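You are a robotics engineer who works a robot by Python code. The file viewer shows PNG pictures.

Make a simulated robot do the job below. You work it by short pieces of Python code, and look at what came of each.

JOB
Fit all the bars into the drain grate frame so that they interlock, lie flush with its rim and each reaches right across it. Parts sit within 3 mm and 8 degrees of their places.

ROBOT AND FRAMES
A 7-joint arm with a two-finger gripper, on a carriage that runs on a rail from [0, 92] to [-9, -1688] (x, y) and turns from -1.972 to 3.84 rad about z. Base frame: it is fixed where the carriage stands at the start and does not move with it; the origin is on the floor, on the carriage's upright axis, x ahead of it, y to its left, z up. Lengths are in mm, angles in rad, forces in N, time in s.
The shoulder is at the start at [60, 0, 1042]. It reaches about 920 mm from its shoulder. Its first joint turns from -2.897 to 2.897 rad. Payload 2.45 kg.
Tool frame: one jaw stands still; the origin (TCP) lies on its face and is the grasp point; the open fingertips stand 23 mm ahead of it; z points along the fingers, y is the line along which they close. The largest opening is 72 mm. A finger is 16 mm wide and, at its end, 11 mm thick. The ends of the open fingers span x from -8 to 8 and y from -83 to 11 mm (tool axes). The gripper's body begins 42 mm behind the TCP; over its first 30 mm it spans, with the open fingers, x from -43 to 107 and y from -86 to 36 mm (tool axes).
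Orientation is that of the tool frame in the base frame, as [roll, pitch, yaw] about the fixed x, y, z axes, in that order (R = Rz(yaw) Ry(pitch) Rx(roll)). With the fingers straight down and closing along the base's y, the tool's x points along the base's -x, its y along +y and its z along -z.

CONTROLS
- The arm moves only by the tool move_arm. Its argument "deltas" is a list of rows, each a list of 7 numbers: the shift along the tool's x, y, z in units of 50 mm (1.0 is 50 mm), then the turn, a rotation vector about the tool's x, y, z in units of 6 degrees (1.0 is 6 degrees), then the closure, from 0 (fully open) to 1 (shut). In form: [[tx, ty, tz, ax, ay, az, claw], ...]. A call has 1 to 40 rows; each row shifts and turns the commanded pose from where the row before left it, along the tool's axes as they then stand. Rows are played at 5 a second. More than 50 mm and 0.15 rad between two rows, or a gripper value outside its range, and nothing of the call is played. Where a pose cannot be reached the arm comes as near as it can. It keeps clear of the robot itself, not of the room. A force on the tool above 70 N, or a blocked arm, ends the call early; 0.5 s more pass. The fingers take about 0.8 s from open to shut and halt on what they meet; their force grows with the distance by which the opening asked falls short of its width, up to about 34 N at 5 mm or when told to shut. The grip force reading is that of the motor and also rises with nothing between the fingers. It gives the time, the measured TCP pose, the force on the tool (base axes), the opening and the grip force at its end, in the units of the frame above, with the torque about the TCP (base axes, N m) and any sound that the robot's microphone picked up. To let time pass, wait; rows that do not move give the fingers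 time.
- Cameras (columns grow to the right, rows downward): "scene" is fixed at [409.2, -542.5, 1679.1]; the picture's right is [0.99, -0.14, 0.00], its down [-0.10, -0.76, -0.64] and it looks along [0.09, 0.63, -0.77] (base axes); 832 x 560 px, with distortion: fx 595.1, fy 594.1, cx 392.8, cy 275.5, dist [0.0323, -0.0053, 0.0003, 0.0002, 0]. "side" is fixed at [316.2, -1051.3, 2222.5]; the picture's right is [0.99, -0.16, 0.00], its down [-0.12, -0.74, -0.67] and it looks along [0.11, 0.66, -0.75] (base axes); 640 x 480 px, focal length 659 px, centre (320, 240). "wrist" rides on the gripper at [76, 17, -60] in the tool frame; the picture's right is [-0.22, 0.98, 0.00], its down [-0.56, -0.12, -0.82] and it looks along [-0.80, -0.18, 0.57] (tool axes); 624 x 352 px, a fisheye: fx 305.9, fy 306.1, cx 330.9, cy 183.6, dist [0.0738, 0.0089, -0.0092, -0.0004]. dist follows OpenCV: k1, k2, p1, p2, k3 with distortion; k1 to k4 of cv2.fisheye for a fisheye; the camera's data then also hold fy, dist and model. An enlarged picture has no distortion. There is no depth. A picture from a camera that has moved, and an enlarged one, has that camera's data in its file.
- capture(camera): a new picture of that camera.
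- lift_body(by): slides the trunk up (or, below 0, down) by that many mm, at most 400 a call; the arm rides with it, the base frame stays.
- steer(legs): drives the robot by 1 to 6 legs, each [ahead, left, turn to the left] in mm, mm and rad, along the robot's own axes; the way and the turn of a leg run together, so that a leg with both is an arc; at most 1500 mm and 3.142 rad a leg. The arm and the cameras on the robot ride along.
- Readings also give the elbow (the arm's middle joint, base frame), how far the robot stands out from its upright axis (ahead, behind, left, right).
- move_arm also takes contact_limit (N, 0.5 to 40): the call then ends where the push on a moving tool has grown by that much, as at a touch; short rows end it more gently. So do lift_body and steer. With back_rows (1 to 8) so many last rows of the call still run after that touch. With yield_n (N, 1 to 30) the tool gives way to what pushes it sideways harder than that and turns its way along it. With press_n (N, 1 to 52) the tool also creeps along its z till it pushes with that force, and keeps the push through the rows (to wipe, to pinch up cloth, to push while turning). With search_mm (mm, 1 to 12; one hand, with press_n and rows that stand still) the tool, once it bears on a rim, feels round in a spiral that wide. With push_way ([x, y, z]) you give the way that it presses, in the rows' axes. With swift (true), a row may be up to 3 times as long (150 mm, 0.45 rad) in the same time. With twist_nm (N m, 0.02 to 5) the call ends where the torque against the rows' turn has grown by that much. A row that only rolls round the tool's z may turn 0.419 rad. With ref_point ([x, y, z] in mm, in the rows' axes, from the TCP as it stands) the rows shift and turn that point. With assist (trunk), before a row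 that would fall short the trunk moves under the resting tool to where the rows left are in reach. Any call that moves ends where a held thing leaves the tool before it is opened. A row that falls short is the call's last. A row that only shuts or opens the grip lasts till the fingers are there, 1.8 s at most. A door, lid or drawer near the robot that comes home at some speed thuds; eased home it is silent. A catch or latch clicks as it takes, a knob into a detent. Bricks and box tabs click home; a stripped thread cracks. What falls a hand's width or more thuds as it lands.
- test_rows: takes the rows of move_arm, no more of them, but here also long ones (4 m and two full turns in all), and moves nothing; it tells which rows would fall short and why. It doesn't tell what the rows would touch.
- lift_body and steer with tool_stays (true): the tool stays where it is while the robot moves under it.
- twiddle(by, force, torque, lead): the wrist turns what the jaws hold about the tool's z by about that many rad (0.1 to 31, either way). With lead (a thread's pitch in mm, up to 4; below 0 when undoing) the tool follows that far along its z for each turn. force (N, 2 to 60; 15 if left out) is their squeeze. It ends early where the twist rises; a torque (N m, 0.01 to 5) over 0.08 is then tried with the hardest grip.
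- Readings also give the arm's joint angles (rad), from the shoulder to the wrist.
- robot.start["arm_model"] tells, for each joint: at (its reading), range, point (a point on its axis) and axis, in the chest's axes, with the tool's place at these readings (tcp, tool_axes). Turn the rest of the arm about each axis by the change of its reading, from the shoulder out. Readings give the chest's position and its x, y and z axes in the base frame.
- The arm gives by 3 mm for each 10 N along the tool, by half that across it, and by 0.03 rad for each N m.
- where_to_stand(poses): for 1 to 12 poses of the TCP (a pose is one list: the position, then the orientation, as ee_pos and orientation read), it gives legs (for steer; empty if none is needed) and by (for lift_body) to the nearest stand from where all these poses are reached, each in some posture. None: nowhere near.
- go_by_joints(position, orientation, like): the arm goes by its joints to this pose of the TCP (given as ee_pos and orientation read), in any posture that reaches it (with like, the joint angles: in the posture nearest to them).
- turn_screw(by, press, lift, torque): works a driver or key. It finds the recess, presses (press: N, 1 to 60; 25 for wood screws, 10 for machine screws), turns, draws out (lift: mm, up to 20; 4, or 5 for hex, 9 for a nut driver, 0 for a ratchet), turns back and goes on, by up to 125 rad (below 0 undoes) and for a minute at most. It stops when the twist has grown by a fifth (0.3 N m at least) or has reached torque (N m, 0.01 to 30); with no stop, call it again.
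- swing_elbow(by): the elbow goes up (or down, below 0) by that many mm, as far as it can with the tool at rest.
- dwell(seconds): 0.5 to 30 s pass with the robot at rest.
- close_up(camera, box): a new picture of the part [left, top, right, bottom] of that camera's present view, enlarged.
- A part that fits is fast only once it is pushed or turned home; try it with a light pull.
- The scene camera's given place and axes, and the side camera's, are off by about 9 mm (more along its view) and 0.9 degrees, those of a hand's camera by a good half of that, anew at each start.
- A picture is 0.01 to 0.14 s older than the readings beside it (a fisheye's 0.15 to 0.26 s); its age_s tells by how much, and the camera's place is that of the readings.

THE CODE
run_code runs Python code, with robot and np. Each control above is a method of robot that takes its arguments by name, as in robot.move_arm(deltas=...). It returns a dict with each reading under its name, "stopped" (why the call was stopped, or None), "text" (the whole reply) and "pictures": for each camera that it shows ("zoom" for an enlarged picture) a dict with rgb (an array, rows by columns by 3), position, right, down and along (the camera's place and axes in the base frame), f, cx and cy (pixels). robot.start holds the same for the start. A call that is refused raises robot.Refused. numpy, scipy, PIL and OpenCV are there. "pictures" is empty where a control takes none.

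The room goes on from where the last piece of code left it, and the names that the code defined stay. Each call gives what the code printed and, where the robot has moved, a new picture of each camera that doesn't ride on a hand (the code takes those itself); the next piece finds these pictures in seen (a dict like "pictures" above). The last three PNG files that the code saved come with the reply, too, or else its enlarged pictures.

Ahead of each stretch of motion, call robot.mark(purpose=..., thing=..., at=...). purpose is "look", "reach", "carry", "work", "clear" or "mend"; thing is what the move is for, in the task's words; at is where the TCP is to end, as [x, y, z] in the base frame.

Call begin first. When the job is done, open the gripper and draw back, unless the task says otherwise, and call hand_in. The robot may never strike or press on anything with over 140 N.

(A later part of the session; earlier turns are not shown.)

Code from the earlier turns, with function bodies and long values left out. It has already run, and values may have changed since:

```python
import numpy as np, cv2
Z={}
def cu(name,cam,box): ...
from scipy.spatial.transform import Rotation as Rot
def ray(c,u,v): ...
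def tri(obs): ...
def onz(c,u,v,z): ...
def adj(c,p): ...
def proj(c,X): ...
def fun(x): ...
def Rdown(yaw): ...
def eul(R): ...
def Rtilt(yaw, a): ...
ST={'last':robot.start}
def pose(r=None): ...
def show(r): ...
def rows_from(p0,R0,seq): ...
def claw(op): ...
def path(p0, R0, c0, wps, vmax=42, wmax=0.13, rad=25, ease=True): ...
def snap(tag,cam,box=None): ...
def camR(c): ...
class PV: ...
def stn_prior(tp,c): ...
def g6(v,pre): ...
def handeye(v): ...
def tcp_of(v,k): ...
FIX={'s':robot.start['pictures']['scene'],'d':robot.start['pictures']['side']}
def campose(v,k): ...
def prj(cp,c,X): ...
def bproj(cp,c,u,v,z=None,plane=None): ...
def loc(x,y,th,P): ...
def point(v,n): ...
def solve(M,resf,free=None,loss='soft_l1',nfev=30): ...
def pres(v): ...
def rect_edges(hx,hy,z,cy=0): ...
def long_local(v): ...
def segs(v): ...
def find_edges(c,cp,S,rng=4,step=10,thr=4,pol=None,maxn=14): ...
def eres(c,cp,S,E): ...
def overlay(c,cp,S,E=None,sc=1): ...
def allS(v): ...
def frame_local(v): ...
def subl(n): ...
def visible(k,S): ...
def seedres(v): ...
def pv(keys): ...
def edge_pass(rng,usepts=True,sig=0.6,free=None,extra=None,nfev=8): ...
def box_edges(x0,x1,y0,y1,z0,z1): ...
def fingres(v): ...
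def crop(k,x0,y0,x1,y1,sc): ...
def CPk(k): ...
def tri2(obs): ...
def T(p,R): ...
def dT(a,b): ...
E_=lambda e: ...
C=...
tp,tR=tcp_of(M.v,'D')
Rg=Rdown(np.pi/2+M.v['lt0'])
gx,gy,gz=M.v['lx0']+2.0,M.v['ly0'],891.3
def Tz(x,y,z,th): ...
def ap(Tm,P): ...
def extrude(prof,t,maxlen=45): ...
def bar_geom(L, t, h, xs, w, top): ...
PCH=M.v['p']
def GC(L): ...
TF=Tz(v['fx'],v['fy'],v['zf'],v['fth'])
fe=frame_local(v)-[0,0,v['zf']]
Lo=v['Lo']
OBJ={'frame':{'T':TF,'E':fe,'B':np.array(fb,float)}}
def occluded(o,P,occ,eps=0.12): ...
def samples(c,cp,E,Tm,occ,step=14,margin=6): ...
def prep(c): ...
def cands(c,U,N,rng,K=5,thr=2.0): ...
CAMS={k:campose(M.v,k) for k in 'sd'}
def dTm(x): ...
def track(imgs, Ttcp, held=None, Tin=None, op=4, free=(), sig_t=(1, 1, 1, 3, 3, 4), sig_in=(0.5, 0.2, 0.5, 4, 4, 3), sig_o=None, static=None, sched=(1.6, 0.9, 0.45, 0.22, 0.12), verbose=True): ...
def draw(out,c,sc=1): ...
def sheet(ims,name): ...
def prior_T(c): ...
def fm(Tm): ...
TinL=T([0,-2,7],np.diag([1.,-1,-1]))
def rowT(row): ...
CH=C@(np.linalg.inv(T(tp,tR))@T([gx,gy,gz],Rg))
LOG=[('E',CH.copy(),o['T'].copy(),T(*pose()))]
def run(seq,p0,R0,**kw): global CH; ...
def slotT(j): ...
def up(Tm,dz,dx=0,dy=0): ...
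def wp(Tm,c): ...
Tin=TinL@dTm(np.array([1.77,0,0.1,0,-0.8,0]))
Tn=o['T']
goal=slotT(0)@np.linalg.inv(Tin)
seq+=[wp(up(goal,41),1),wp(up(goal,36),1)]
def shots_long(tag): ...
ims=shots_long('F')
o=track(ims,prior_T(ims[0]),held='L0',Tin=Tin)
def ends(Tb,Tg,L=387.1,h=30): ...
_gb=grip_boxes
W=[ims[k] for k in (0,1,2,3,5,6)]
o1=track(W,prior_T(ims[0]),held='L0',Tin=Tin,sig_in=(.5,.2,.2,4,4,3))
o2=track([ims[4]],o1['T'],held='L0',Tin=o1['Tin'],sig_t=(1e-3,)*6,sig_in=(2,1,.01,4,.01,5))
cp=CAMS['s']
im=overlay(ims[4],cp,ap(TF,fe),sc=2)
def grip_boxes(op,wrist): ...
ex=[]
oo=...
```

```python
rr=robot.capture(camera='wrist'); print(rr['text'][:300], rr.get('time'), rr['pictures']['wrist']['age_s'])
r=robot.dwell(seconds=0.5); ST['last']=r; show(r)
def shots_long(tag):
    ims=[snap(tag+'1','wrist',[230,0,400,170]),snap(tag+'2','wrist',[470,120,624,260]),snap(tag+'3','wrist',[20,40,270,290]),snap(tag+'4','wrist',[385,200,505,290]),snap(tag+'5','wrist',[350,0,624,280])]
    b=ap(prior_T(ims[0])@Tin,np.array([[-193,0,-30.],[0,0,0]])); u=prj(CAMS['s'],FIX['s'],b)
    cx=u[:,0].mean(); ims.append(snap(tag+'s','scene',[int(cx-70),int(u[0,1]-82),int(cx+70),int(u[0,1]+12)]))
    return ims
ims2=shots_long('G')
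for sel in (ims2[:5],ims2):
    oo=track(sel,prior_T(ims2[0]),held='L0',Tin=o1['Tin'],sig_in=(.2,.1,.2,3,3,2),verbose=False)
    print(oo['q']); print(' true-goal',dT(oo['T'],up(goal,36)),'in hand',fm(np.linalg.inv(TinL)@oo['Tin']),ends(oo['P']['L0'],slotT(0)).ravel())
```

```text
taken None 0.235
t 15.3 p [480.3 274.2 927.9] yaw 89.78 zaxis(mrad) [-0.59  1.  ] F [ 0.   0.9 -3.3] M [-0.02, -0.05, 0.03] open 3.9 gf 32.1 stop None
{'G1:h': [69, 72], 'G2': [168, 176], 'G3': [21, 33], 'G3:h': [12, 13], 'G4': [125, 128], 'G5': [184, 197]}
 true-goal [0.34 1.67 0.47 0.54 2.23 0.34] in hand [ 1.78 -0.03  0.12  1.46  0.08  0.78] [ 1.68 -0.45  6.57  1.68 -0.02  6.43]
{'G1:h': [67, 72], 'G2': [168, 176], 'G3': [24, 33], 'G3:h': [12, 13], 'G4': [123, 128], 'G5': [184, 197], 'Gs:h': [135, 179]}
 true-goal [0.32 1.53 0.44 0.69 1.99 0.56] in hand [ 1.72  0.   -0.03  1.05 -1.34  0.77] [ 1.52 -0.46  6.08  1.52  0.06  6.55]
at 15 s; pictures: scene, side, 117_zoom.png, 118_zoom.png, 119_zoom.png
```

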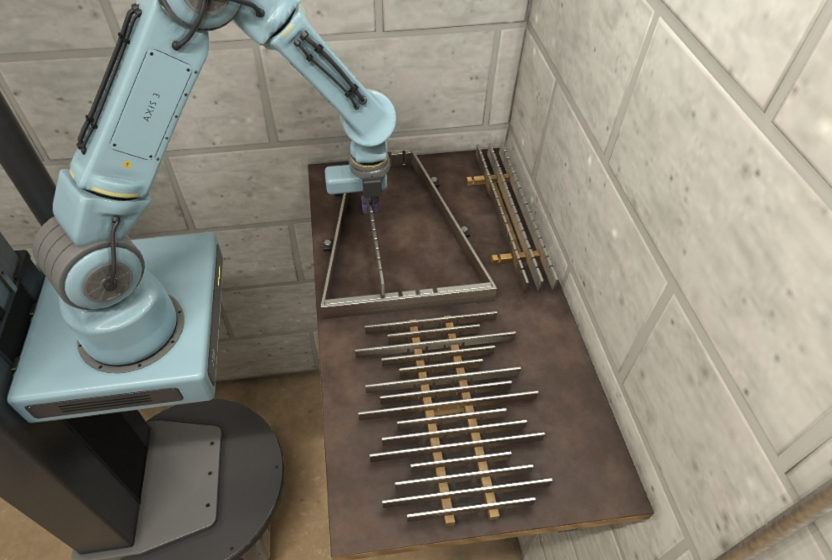

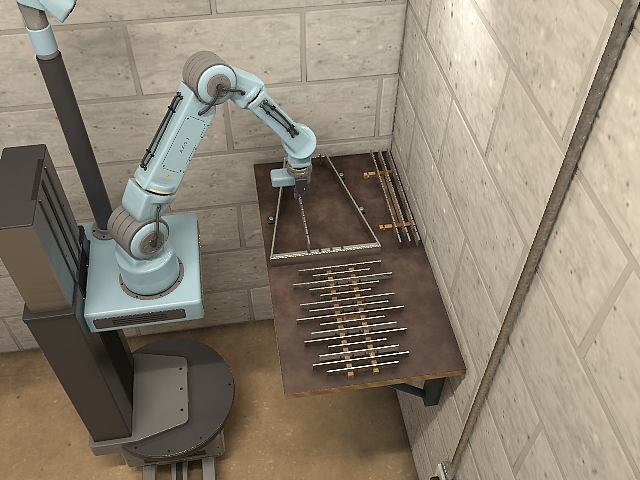

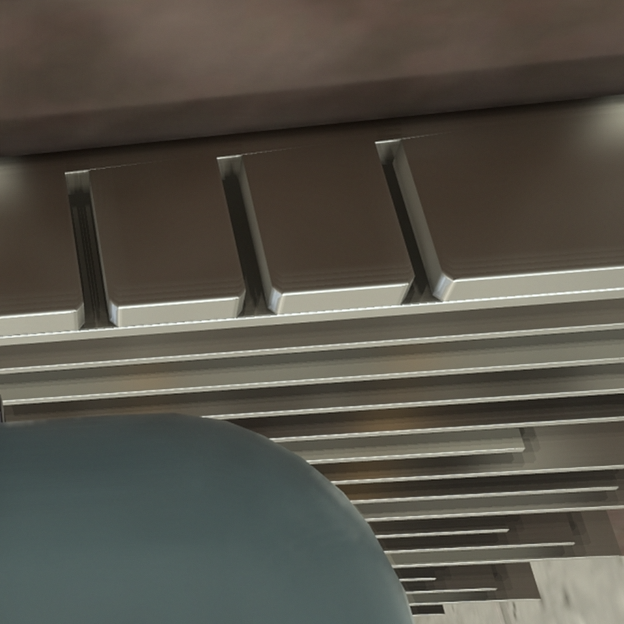

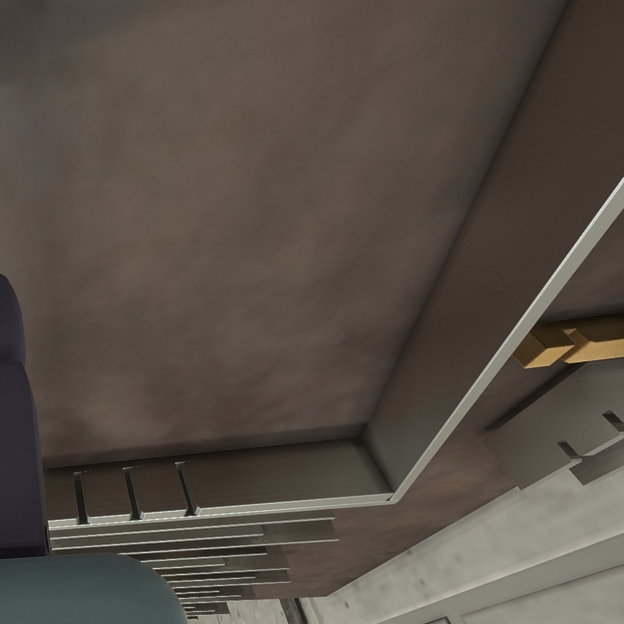

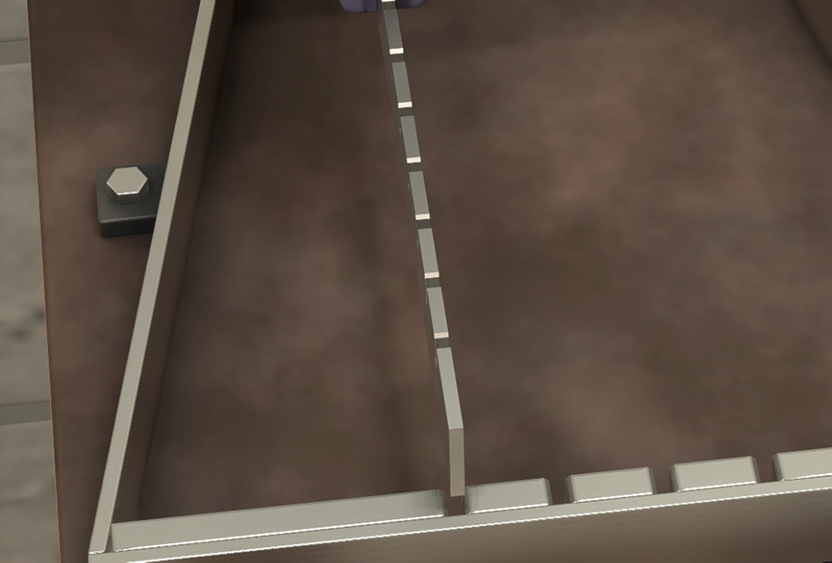

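```python
LOG[-1]=('G',CH.copy(),oo['T'].copy(),T(*pose())); print('true-chain',dT(oo['T'],CH))
Tin=oo['Tin']; Tn=oo['T']; goal=slotT(0)@np.linalg.inv(Tin)
seq=[wp(up(goal,34),1),wp(up(goal,31.5),1),wp(up(goal,31.5),1),wp(up(goal,31.5),1)]
r=run(seq,Tn[:3,3],Tn[:3,:3])
def meas_long(tag,name,j,dzgoal,verbose=True,T0=None):
    global Tin
    ims=shots_long(tag)
    o=track(ims,T0 if T0 is not None else prior_T(ims[0]),held=name,Tin=Tin,sig_in=(.2,.1,.2,3,3,2),verbose=False)
    LOG.append((tag,CH.copy(),o['T'].copy(),T(*pose())))
    print(o['q']); print('true-chain',dT(o['T'],CH),'in hand',fm(np.linalg.inv(TinL)@o['Tin']),'\nends',ends(o['P'][name],slotT(j)).ravel())
    return o,ims
o,ims=meas_long('H','L0',0,31.5)
sheet([draw(o,ims[5],2)[700:,500:1300]],'a.png')
```

```text
true-chain [-0.32  0.49 -1.53  1.85  3.05  0.54]
t 16.3 p [481.4 272.3 924.3] yaw 89.78 zaxis(mrad) [-0.59  1.  ] F [ 0.5 -0.4 -3.8] M [0.0, -0.04, 0.0] open 3.9 gf 32.6 stop None
{'H1:h': [66, 71], 'H2': [163, 170], 'H3': [26, 32], 'H3:h': [12, 13], 'H4': [120, 125], 'H5': [175, 189], 'Hs:h': [129, 176]}
true-chain [ 0.02  0.21 -1.12  3.03  5.67  2.43] in hand [ 1.71  0.02 -0.06  0.83 -1.38  0.27] 
ends [-0.25 -0.5   1.67 -0.25  0.04  2.13]
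at 16 s; pictures: scene, side, a.png
```

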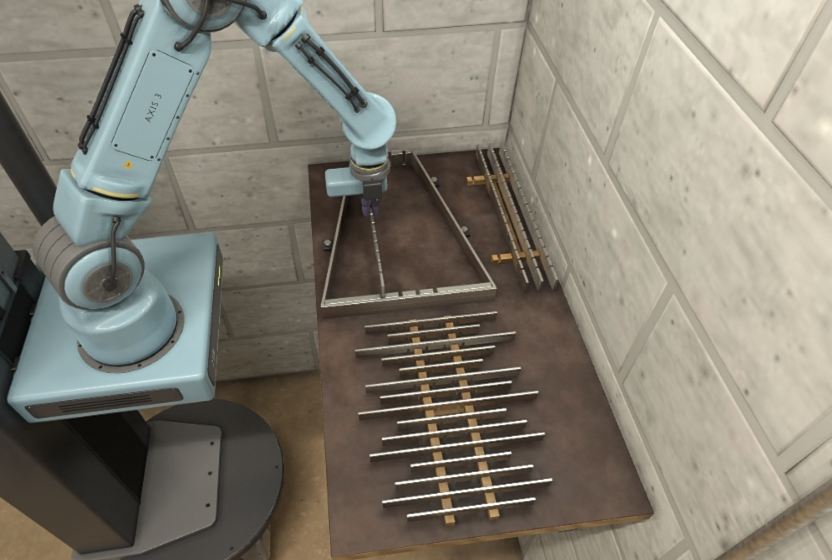

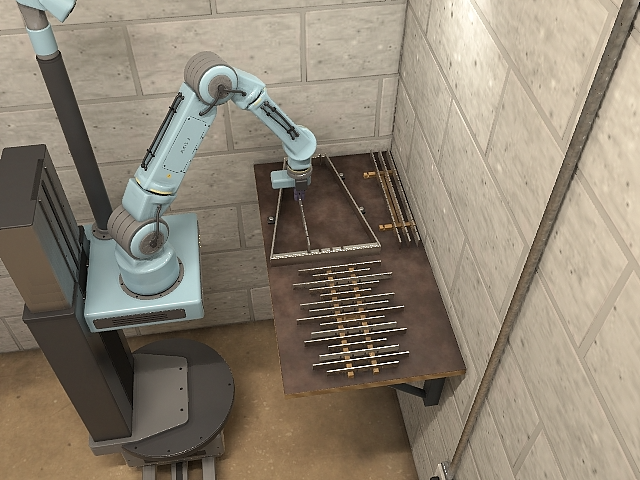

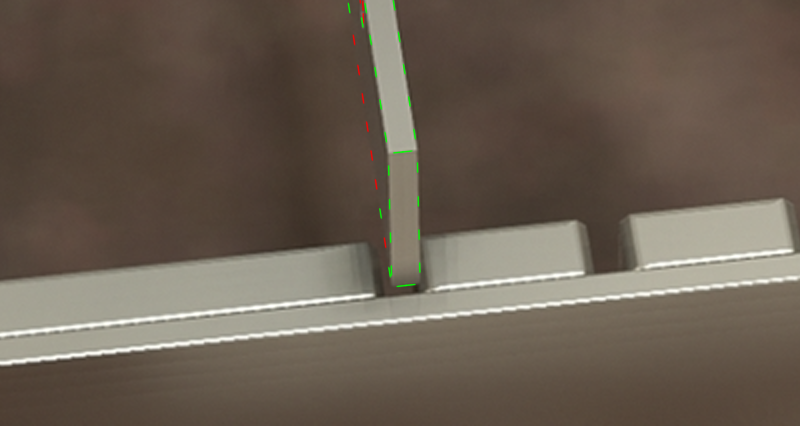

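```python
Tin=o['Tin']; Tn=o['T']; goal=slotT(0)@np.linalg.inv(Tin); goal[:3,:3]=Tn[:3,:3]
seq=[wp(up(goal,z),1) for z in (30,28,25,20,15,10,5,1.5,-0.5,-0.5)]
r=run(seq,Tn[:3,3],Tn[:3,:3],contact_limit=12); print(r['text'][:300])
o,ims=meas_long('I','L0',0,0)
sheet([draw(o,ims[5]),draw(o,ims[3])],'a.png')
```

```text
t 18.5 p [481.  271.5 891.6] yaw 89.67 zaxis(mrad) [-2.59  1.02] F [-3.4 -0.5 -0.7] M [-0.06, 0.0, -0.04] open 3.9 gf 32.4 stop None
time: 18.5
ee_pos: [481.0, 271.5, 891.6]
orientation: [-3.139, -0.001, 1.565]
wrist_force: [-3.4, -0.5, -0.7]
moment: [-0.06, 0.0, -0.04]
opening: 3.9
finger_force: 32.4
joint angles: [-0.565, 0.656, -0.201, 2.012, 0.112, 0.578, 1.604]
elbow: [300.5, 230.6, 1342.0]
joints allow a turn about the tool
{'I1:h': [71, 76], 'I2': [92, 107], 'I3': [31, 35], 'I3:h': [13, 13], 'I4': [19, 20], 'I5': [86, 108], 'Is:h': [137, 161]}
true-chain [ 0.31 -0.02 -0.47  3.33  6.67  1.53] in hand [ 1.76  0.02  0.04 -0.1   0.64 -0.7 ] 
ends [ -0.28  -0.29 -29.64  -0.28  -0.48 -29.85]
at 19 s; pictures: scene, side, a.png
```

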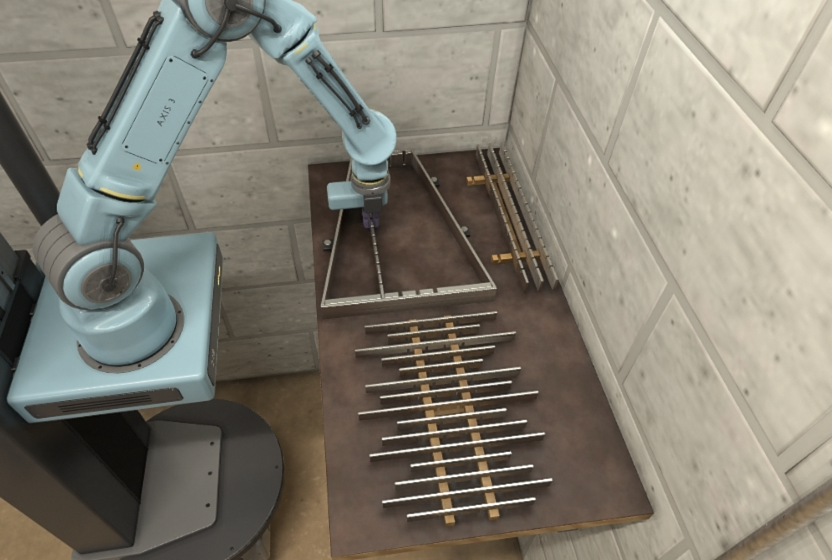

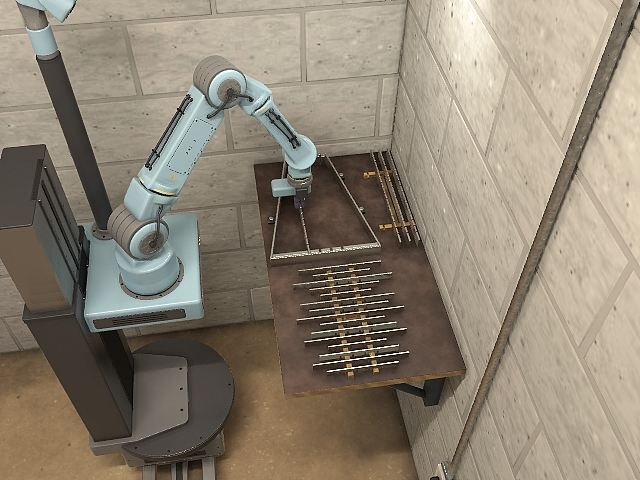

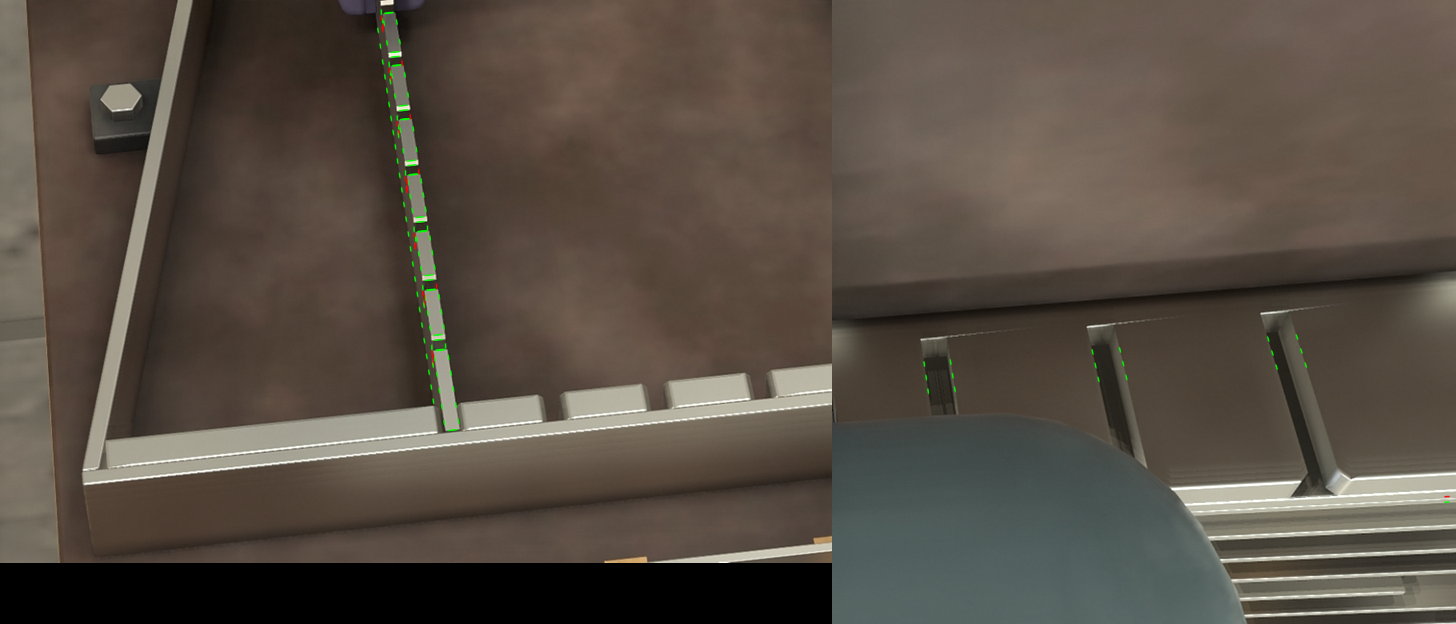

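```python
OBJ['L0']['T']=o['P']['L0'].copy(); OBJ['L0']['T'][2,3]=TF[2,3]+0.15
print('lug',bproj(CAMS['s'],Z['s_far'],648,289,z=856),bproj(CAMS['s'],Z['s_far'],640,253,z=856),bproj(CAMS['s'],Z['s_long2'],120,148,z=856))
Tn=o['T']
G1=OBJ['L1']['T']@np.linalg.inv(TinL)
robot.mark(purpose='clear',thing='first long bar',at=list(up(Tn,30,dx=2.5)[:3,3]))
seq=[wp(Tn,claw(11)),wp(up(Tn,3,dx=2.5),claw(12)),wp(up(Tn,16,dx=3),claw(13)),wp(up(Tn,30,dx=5),claw(13))]
r=run(seq,Tn[:3,3],Tn[:3,:3])
robot.mark(purpose='reach',thing='second long bar',at=list(G1[:3,3]))
s0=seq[-1]
seq=path(*s0,[wp(up(G1,45,dx=-170),claw(13)),wp(up(G1,45,dx=-25),claw(13)),wp(up(G1,36,dx=1),claw(13))],vmax=40)
seq+=[wp(up(G1,28,dx=3),claw(13))]*2
r=run(seq,*s0[:2])
ims=[snap('J1','wrist',[230,0,400,170]),snap('J2','wrist',[350,0,624,280]),snap('J3','wrist',[20,40,270,290])]
o=track(ims,prior_T(ims[0]),op=13,verbose=False); print(o['q'],'true-target',dT(o['T'],up(G1,28,dx=3)),'true-chain',dT(o['T'],CH))
LOG.append(('J',CH.copy(),o['T'].copy(),T(*pose())))
sheet([draw(o,ims[k]) for k in (2,0,1)],'a.png')
```

```text
lug [631.97 385.69 856.  ] [632.73 404.86 856.  ] [663.31 231.7  856.  ]
t 20.6 p [485.6 273.  921.1] yaw 89.32 zaxis(mrad) [ 8.58 -1.1 ] F [ 1.1  0.8 -0.2] M [0.0, -0.03, -0.03] open 12.9 gf 0.0 stop None
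t 23.1 p [734.4 273.5 920.7] yaw 89.32 zaxis(mrad) [ 6.56 -3.08] F [ 0.2 -0.2  0.8] M [0.02, 0.01, -0.02] open 12.9 gf 0.0 stop None
{'J1': [194, 225], 'J2': [291, 343], 'J3': [229, 253]} true-target [ 0.02 -0.79  0.41 -0.62 -5.83 -6.87] true-chain [ 0.53 -0.52 -1.75  2.73  0.82 -5.33]
at 23 s; pictures: scene, side, a.png
```

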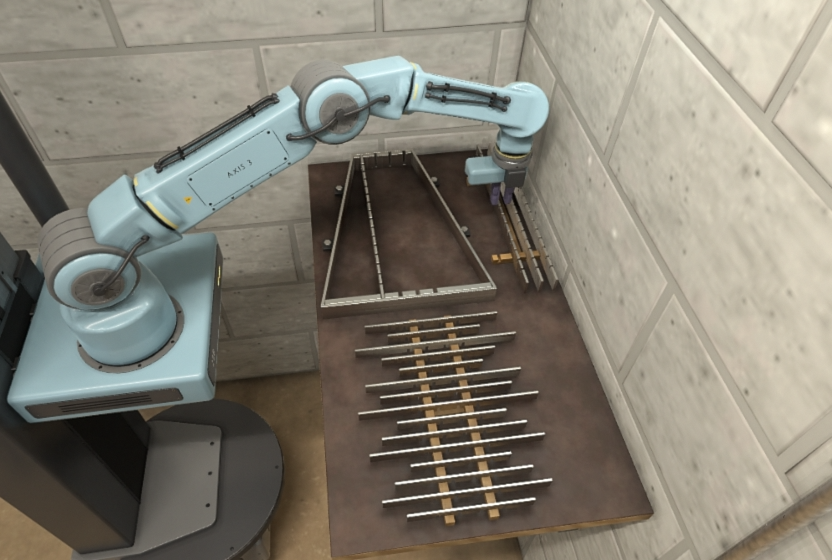

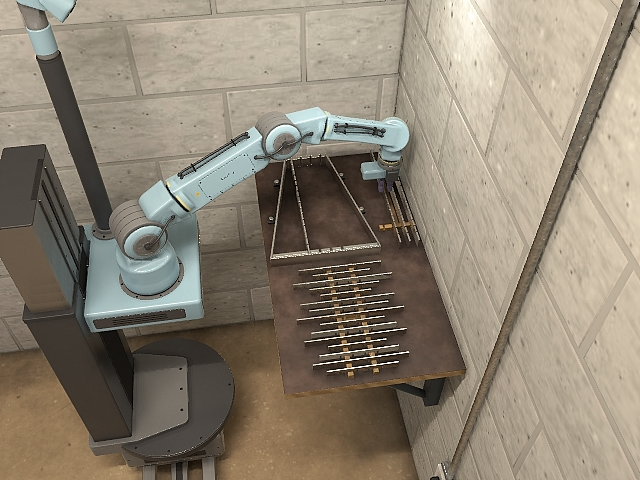

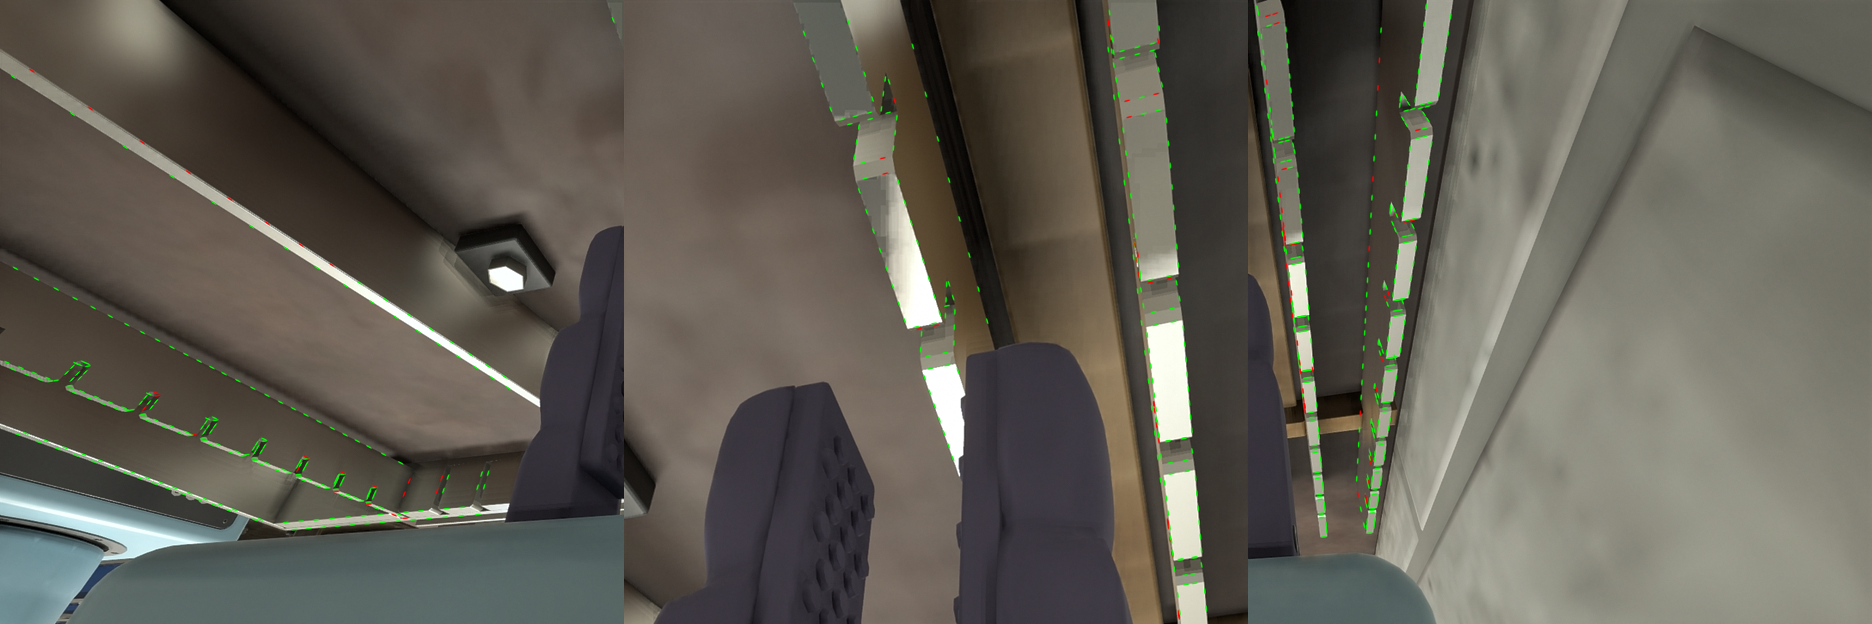

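```python
Tn=o['T']; Gg=G1.copy(); Gg[:3,:3]=Rot.from_rotvec([0,-0.003,-0.003]).as_matrix()@G1[:3,:3]
seq=[wp(up(Gg,20,dx=3),claw(13)),wp(up(Gg,9,dx=3),claw(13)),wp(up(Gg,2,dx=2.5),claw(12)),wp(up(Gg,0,dx=0.6),claw(9)),wp(Gg,claw(6)),wp(Gg,1)]
r=run(seq,Tn[:3,3],Tn[:3,:3])
def rz(Tm,a): m=Tm.copy(); m[:3,:3]=Rot.from_rotvec([0,0,a]).as_matrix()@m[:3,:3]; return m
robot.mark(purpose='work',thing='rack of long bars (slide it away from the wall)',at=list(up(Gg,0,dx=-36)[:3,3]))
seq=[wp(rz(up(Gg,0.3,dx=-d),0.055*d/36),1) for d in (1,2,3,4,5,6)]
r=run(seq,Gg[:3,3],Gg[:3,:3],contact_limit=18); S1=seq[-1]
c=snap('Ks','scene',[450,195,590,300])
o=track([c],T(*pose()),free=('L1','L2','L3'),sig_t=(1e-3,)*6,sig_o=(1,4,.1,10,.3,8),sched=(3,2,1,.5,.25,.12),verbose=False); print(o['x'][6:].reshape(3,6),o['q'])
sheet([draw(o,c)],'a.png')
```

```text
t 25.1 p [731.2 272.6 892.5] yaw 89.67 zaxis(mrad) [ 7.59 -1.04] F [-0.9 -0.1 -0.4] M [0.0, 0.0, 0.02] open 4.0 gf 32.3 stop None
t 26.5 p [728.1 271.3 892.1] yaw 89.84 zaxis(mrad) [19.59  0.95] F [15.7  1.1 -2.8] M [0.01, -0.45, -0.16] open 4.0 gf 32.2 stop None
[[  0.01   0.84  -0.   -22.48   0.01   0.04]
 [  0.01   0.    -0.     2.11   0.02   0.15]
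 [ -0.02   0.    -0.    -0.02   0.02   0.17]] {'Ks:f': [470, 483]}
at 27 s; pictures: scene, side, a.png
```

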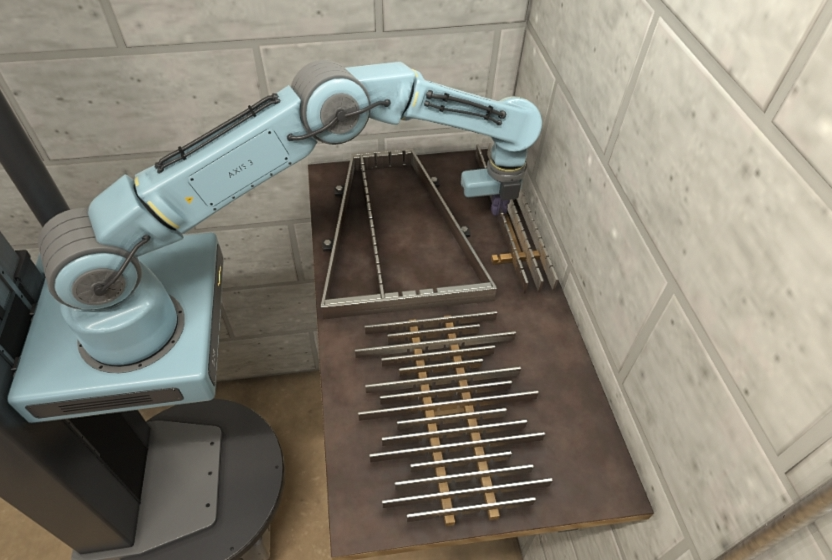

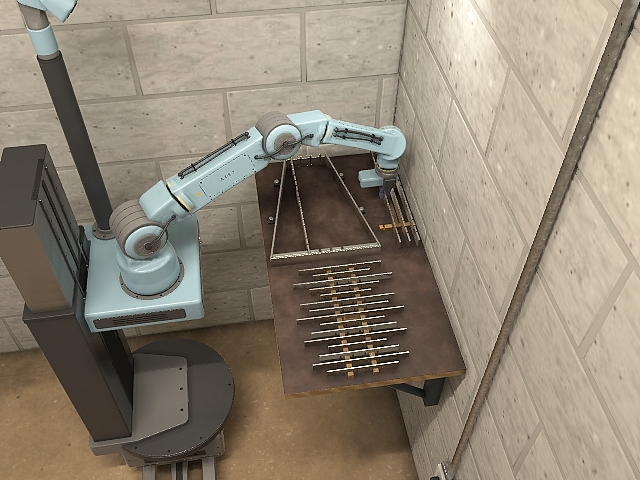

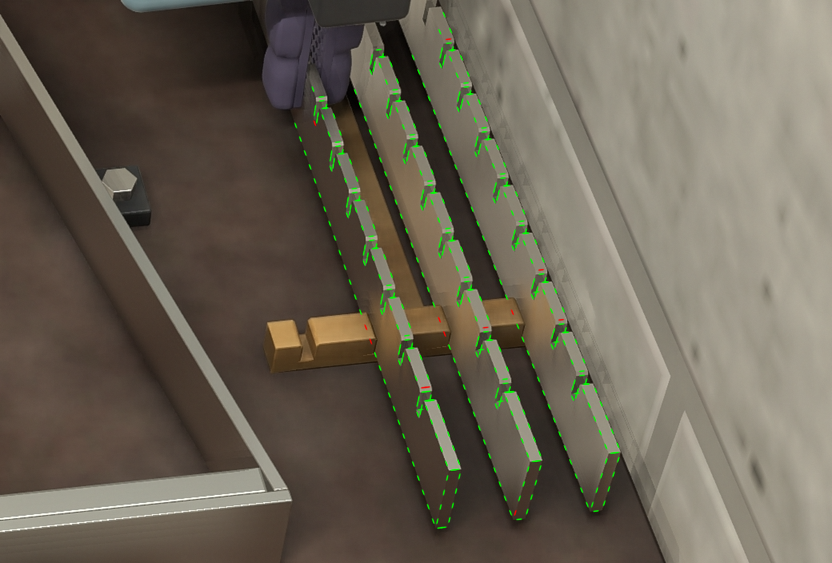

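```python
ims=[snap('K1','wrist',[230,0,400,170]),snap('K2','wrist',[350,0,624,280])]
o=track(ims,prior_T(ims[0]),held='L1',Tin=TinL,sig_in=(1.5,.2,1,5,5,5),verbose=False); Tin=o['Tin']; print(o['q'],'in hand',fm(np.linalg.inv(TinL)@Tin))
x_=fm(np.linalg.inv(TinL)@Tin); Tin=TinL@dTm(np.array([x_[0],0,x_[2],0,0,0]))
def unb(Tm,b):  # commanded pose that should give this true pose
    return T(Tm[:3,3]-b[:3],Rot.from_rotvec(-np.array(b[3:])*1e-3).as_matrix()@Tm[:3,:3])
def go(seq,**kw): return run(seq,CH[:3,3].copy(),CH[:3,:3].copy(),**kw)
bG=np.array([-0.32,0.49,-1.53,1.85,3.05,0.54])
goal=slotT(1)@np.linalg.inv(Tin); gc=unb(goal,bG)
robot.mark(purpose='carry',thing='second long bar',at=list(goal[:3,3]))
N0=rz(up(CH,0,dx=5.7),-0.055*6/36)
seq=[wp(up(N0,0,dx=-2),1),wp(up(N0,3),1),wp(up(N0,12),1),wp(up(N0,29),1),wp(up(N0,46,dx=-4),1)]
seq+=path(*seq[-1],[wp(up(gc,54,dx=150),1),wp(up(gc,54,dx=30),1),wp(up(gc,48,dx=3),1)],vmax=38)
seq+=[wp(up(gc,40),1),wp(up(gc,34),1),wp(up(gc,34),1),wp(up(gc,34),1)]
r=go(seq)
o,ims=meas_long('L','L1',1,34)
sheet([draw(o,ims[5]),draw(o,ims[0])],'a.png')
```

```text
{'K1': [79, 87], 'K1:h': [69, 71], 'K2': [313, 353]} in hand [ 0.93 -0.01 -0.17 -2.41  1.31 -2.3 ]
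t 30.0 p [510.4 273.  925.6] yaw 89.38 zaxis(mrad) [ 2.58 -1.03] F [ 0.4 -0.5 -4. ] M [0.01, 0.01, 0.0] open 4.0 gf 32.5 stop None
{'L1': [65, 71], 'L1:h': [70, 73], 'L2': [117, 123], 'L3': [106, 120], 'L3:h': [12, 13], 'L4': [93, 101], 'L5': [156, 166], 'Ls:h': [144, 180]}
true-chain [ 0.2  -0.67 -1.68  0.72  3.87 -6.89] in hand [ 0.94  0.05 -0.18 -0.55  0.44 -1.3 ] 
ends [-1.18  1.22  4.15 -1.2  -2.16  3.53]
at 30 s; pictures: scene, side, a.png
```

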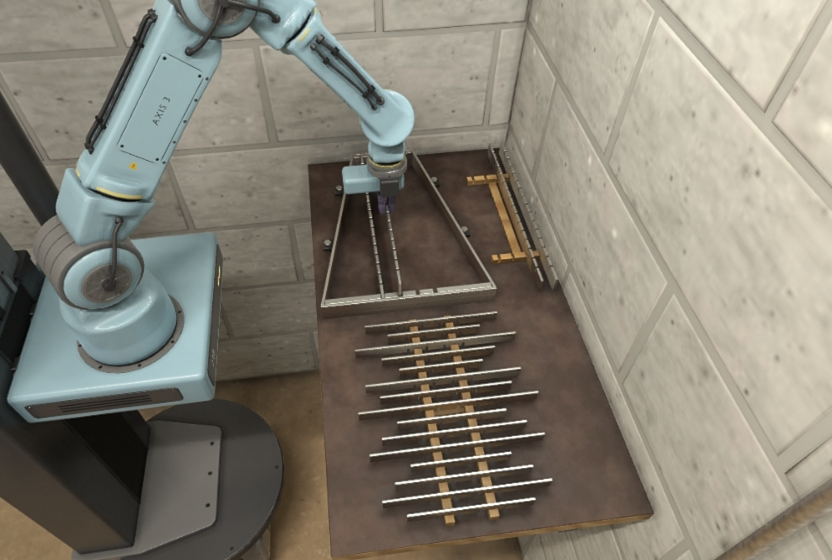

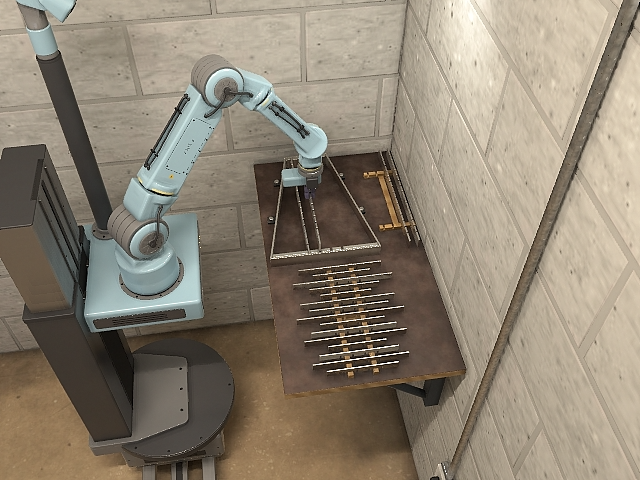

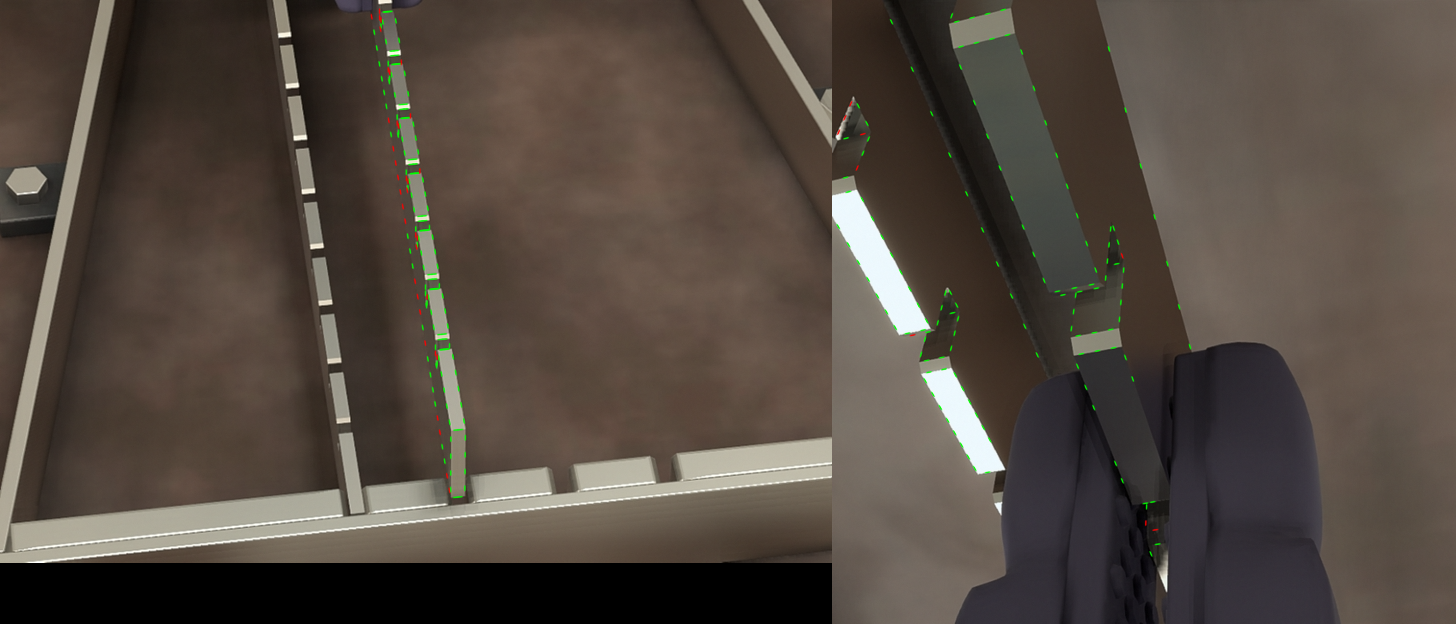

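```python
def step_to(o,name,Tg,zs,gain_rot=(0.5,0.0,1.0),c=1,**kw):
    # move so that the held bar goes to Tg (+z); rotation gains about base x,y,z
    Tn=o['T']; g=Tg@np.linalg.inv(o['Tin']); d=dT(g,Tn)[3:]*gain_rot
    R=Rot.from_rotvec(d*1e-3).as_matrix()@Tn[:3,:3]
    ref=np.array([0,0,-15.]); pb=ap(Tg,ref); g=T(pb-R@ap(o['Tin'],ref),R)
    return run([wp(up(g,z),c) for z in zs],Tn[:3,3],Tn[:3,:3],**kw)
Tin=o['Tin']
r=step_to(o,'L1',slotT(1),(32.7,31.5,31.5,31.5))
o,ims=meas_long('M','L1',1,31.5)
```

```text
t 30.9 p [509.4 275.7 923.9] yaw 89.73 zaxis(mrad) [ 0.59 -1.  ] F [-1.  -0.1 -3.2] M [0.01, 0.01, -0.02] open 4.0 gf 32.4 stop None
{'M1': [68, 74], 'M1:h': [70, 72], 'M2': [112, 118], 'M3': [117, 128], 'M3:h': [12, 13], 'M4': [95, 103], 'M5': [158, 169], 'Ms:h': [147, 178]}
true-chain [-0.01  0.69 -1.19 -0.19  3.2  -6.2 ] in hand [ 0.93  0.02 -0.22 -0.54 -0.2  -0.48] 
ends [ 1.32 -0.12  2.15  1.32  0.46  1.74]
at 31 s; pictures: scene, side, 161_zoom.png, 162_zoom.png, 163_zoom.png
```

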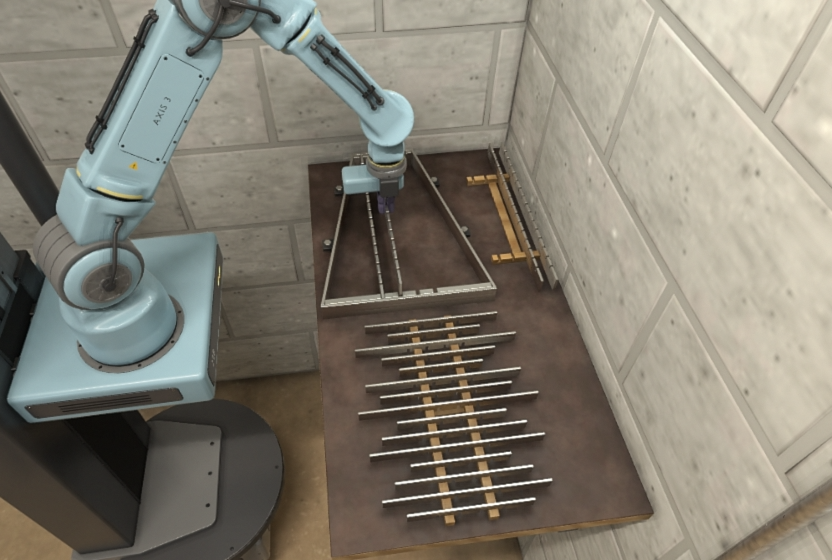

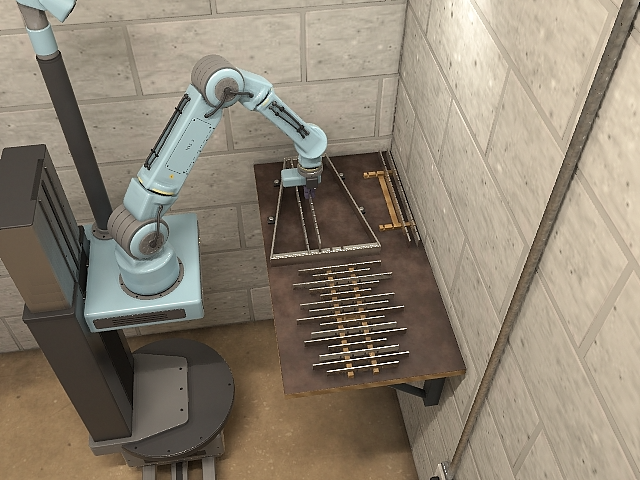

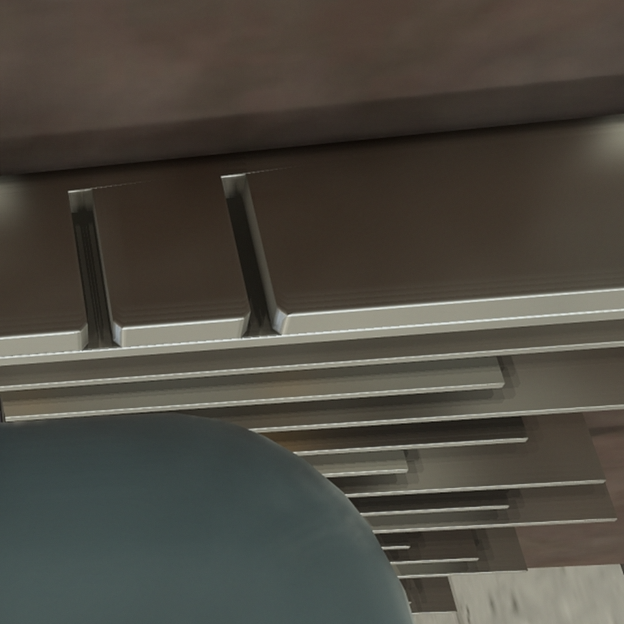

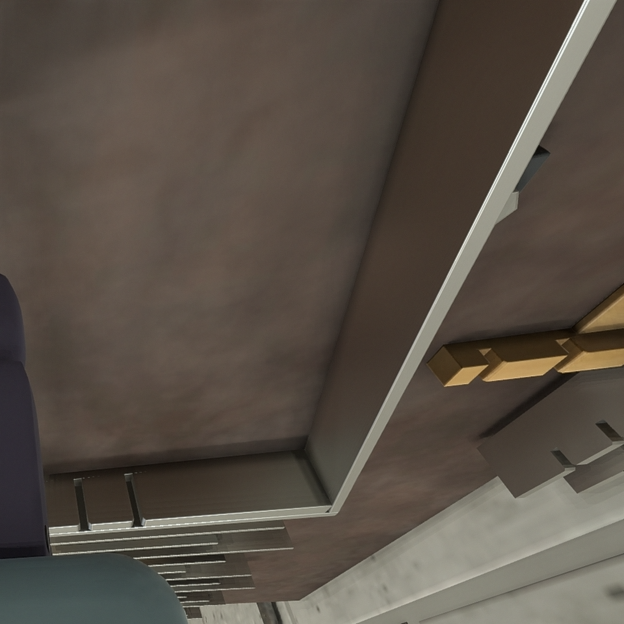

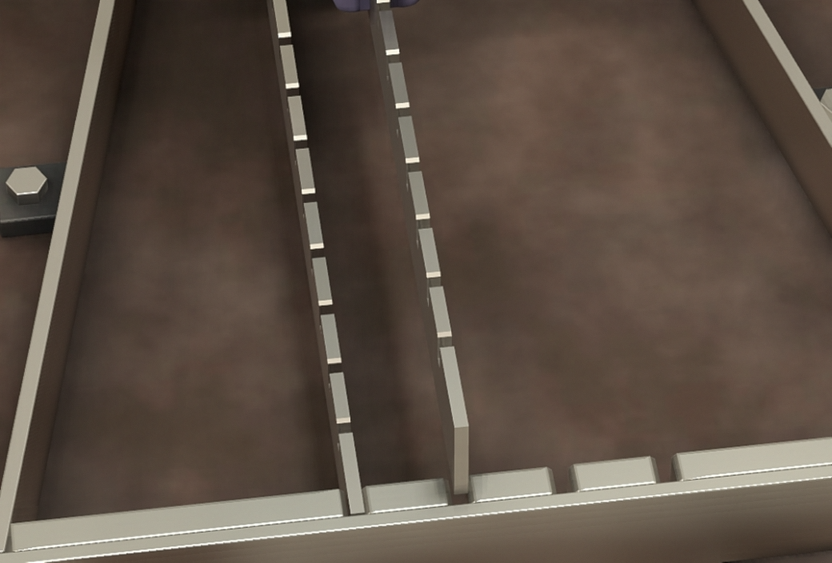

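```python
for t_,ch,tr_,rd in LOG: print(t_,'true-chain',dT(tr_,ch),'read-true',dT(rd,tr_),'read-chain',dT(rd,ch))
print(r['text'])
```

```text
E true-chain [-0.67 -1.   -2.22  1.16  1.07 -0.02] read-true [ 0.62  1.41 -0.42 -0.22  0.96  4.42] read-chain [-0.05  0.4  -2.63  0.95  2.03  4.4 ]
G true-chain [-0.32  0.49 -1.53  1.85  3.05  0.54] read-true [ 0.    0.13  0.28  1.11 -1.4   2.12] read-chain [-0.31  0.62 -1.25  2.97  1.65  2.66]
H true-chain [ 0.02  0.21 -1.12  3.03  5.67  2.43] read-true [ 1.08 -0.01  1.07  1.18 -0.99  1.57] read-chain [ 1.1   0.2  -0.05  4.2   4.68  4.  ]
I true-chain [ 0.31 -0.02 -0.47  3.33  6.67  1.53] read-true [ 0.52 -0.78  0.12  0.89  0.01  0.47] read-chain [ 0.83 -0.8  -0.35  4.22  6.68  2.  ]
J true-chain [ 0.53 -0.52 -1.75  2.73  0.82 -5.33] read-true [ 1.1   1.56  0.95 -2.44 -0.72  1.8 ] read-chain [ 1.62  1.04 -0.8   0.28  0.1  -3.53]
L true-chain [ 0.2  -0.67 -1.68  0.72  3.87 -6.89] read-true [-0.13  0.98  0.3   0.11 -3.41  3.11] read-chain [ 0.07  0.3  -1.38  0.83  0.46 -3.77]
M true-chain [-0.01  0.69 -1.19 -0.19  3.2  -6.2 ] read-true [-0.46  1.15  0.45  0.26 -0.75 -0.3 ] read-chain [-0.47  1.84 -0.74  0.07  2.46 -6.5 ]
time: 30.9
ee_pos: [509.4, 275.7, 923.9]
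orientation: [3.141, 0.001, 1.566]
wrist_force: [-1.0, -0.1, -3.2]
mean force: [0.02, 0.38, -3.29]
moment: [0.01, 0.01, -0.02]
opening: 4.0
finger_force: 32.4
joint angles: [-0.569, 0.637, -0.239, 1.902, 0.051, 0.73, 1.567]
elbow: [292.3, 228.4, 1346.1]
joints allow a turn about the tool's z of: [3.316, -5.411]
trunk travel left (down, up): [-525.0, 65.0]
robot x, y, heading: [2.7, 89.0, -0.002]
stands out: [567.0, 228.0, 295.0, 1986.0]
chest position: [2.1, 87.7, 1041.1]
chest axes: [[1.0, -0.0001, -0.0001], [0.0001, 1.0, 0.0], [0.0001, 0.0, 1.0]]
at 31 s; pictures: none, as the robot has not moved
```

```python
Tin=o['Tin']
r=step_to(o,'L1',up(slotT(1),0,dy=0.4),(31.0,31.0),gain_rot=(0,0,0))
o,ims=meas_long('N','L1',1,31)
```

```text
t 31.4 p [510.6 274.4 923. ] yaw 89.73 zaxis(mrad) [ 0.59 -1.  ] F [ 0.1 -0.4 -3. ] M [-0.01, 0.01, 0.01] open 4.0 gf 32.3 stop None
{'N1': [69, 72], 'N1:h': [43, 69], 'N2': [112, 118], 'N3': [113, 127], 'N3:h': [8, 13], 'N4': [93, 102], 'N5': [155, 168], 'Ns:h': [146, 180]}
true-chain [ 0.01  1.3  -0.52  0.07  2.65 -6.1 ] in hand [ 0.63  0.16 -1.05 -1.12 -4.6   0.57] 
ends [ 0.83 -0.44  0.15  0.83  0.59  1.54]
at 31 s; pictures: scene, side, 169_zoom.png, 170_zoom.png, 171_zoom.png
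```

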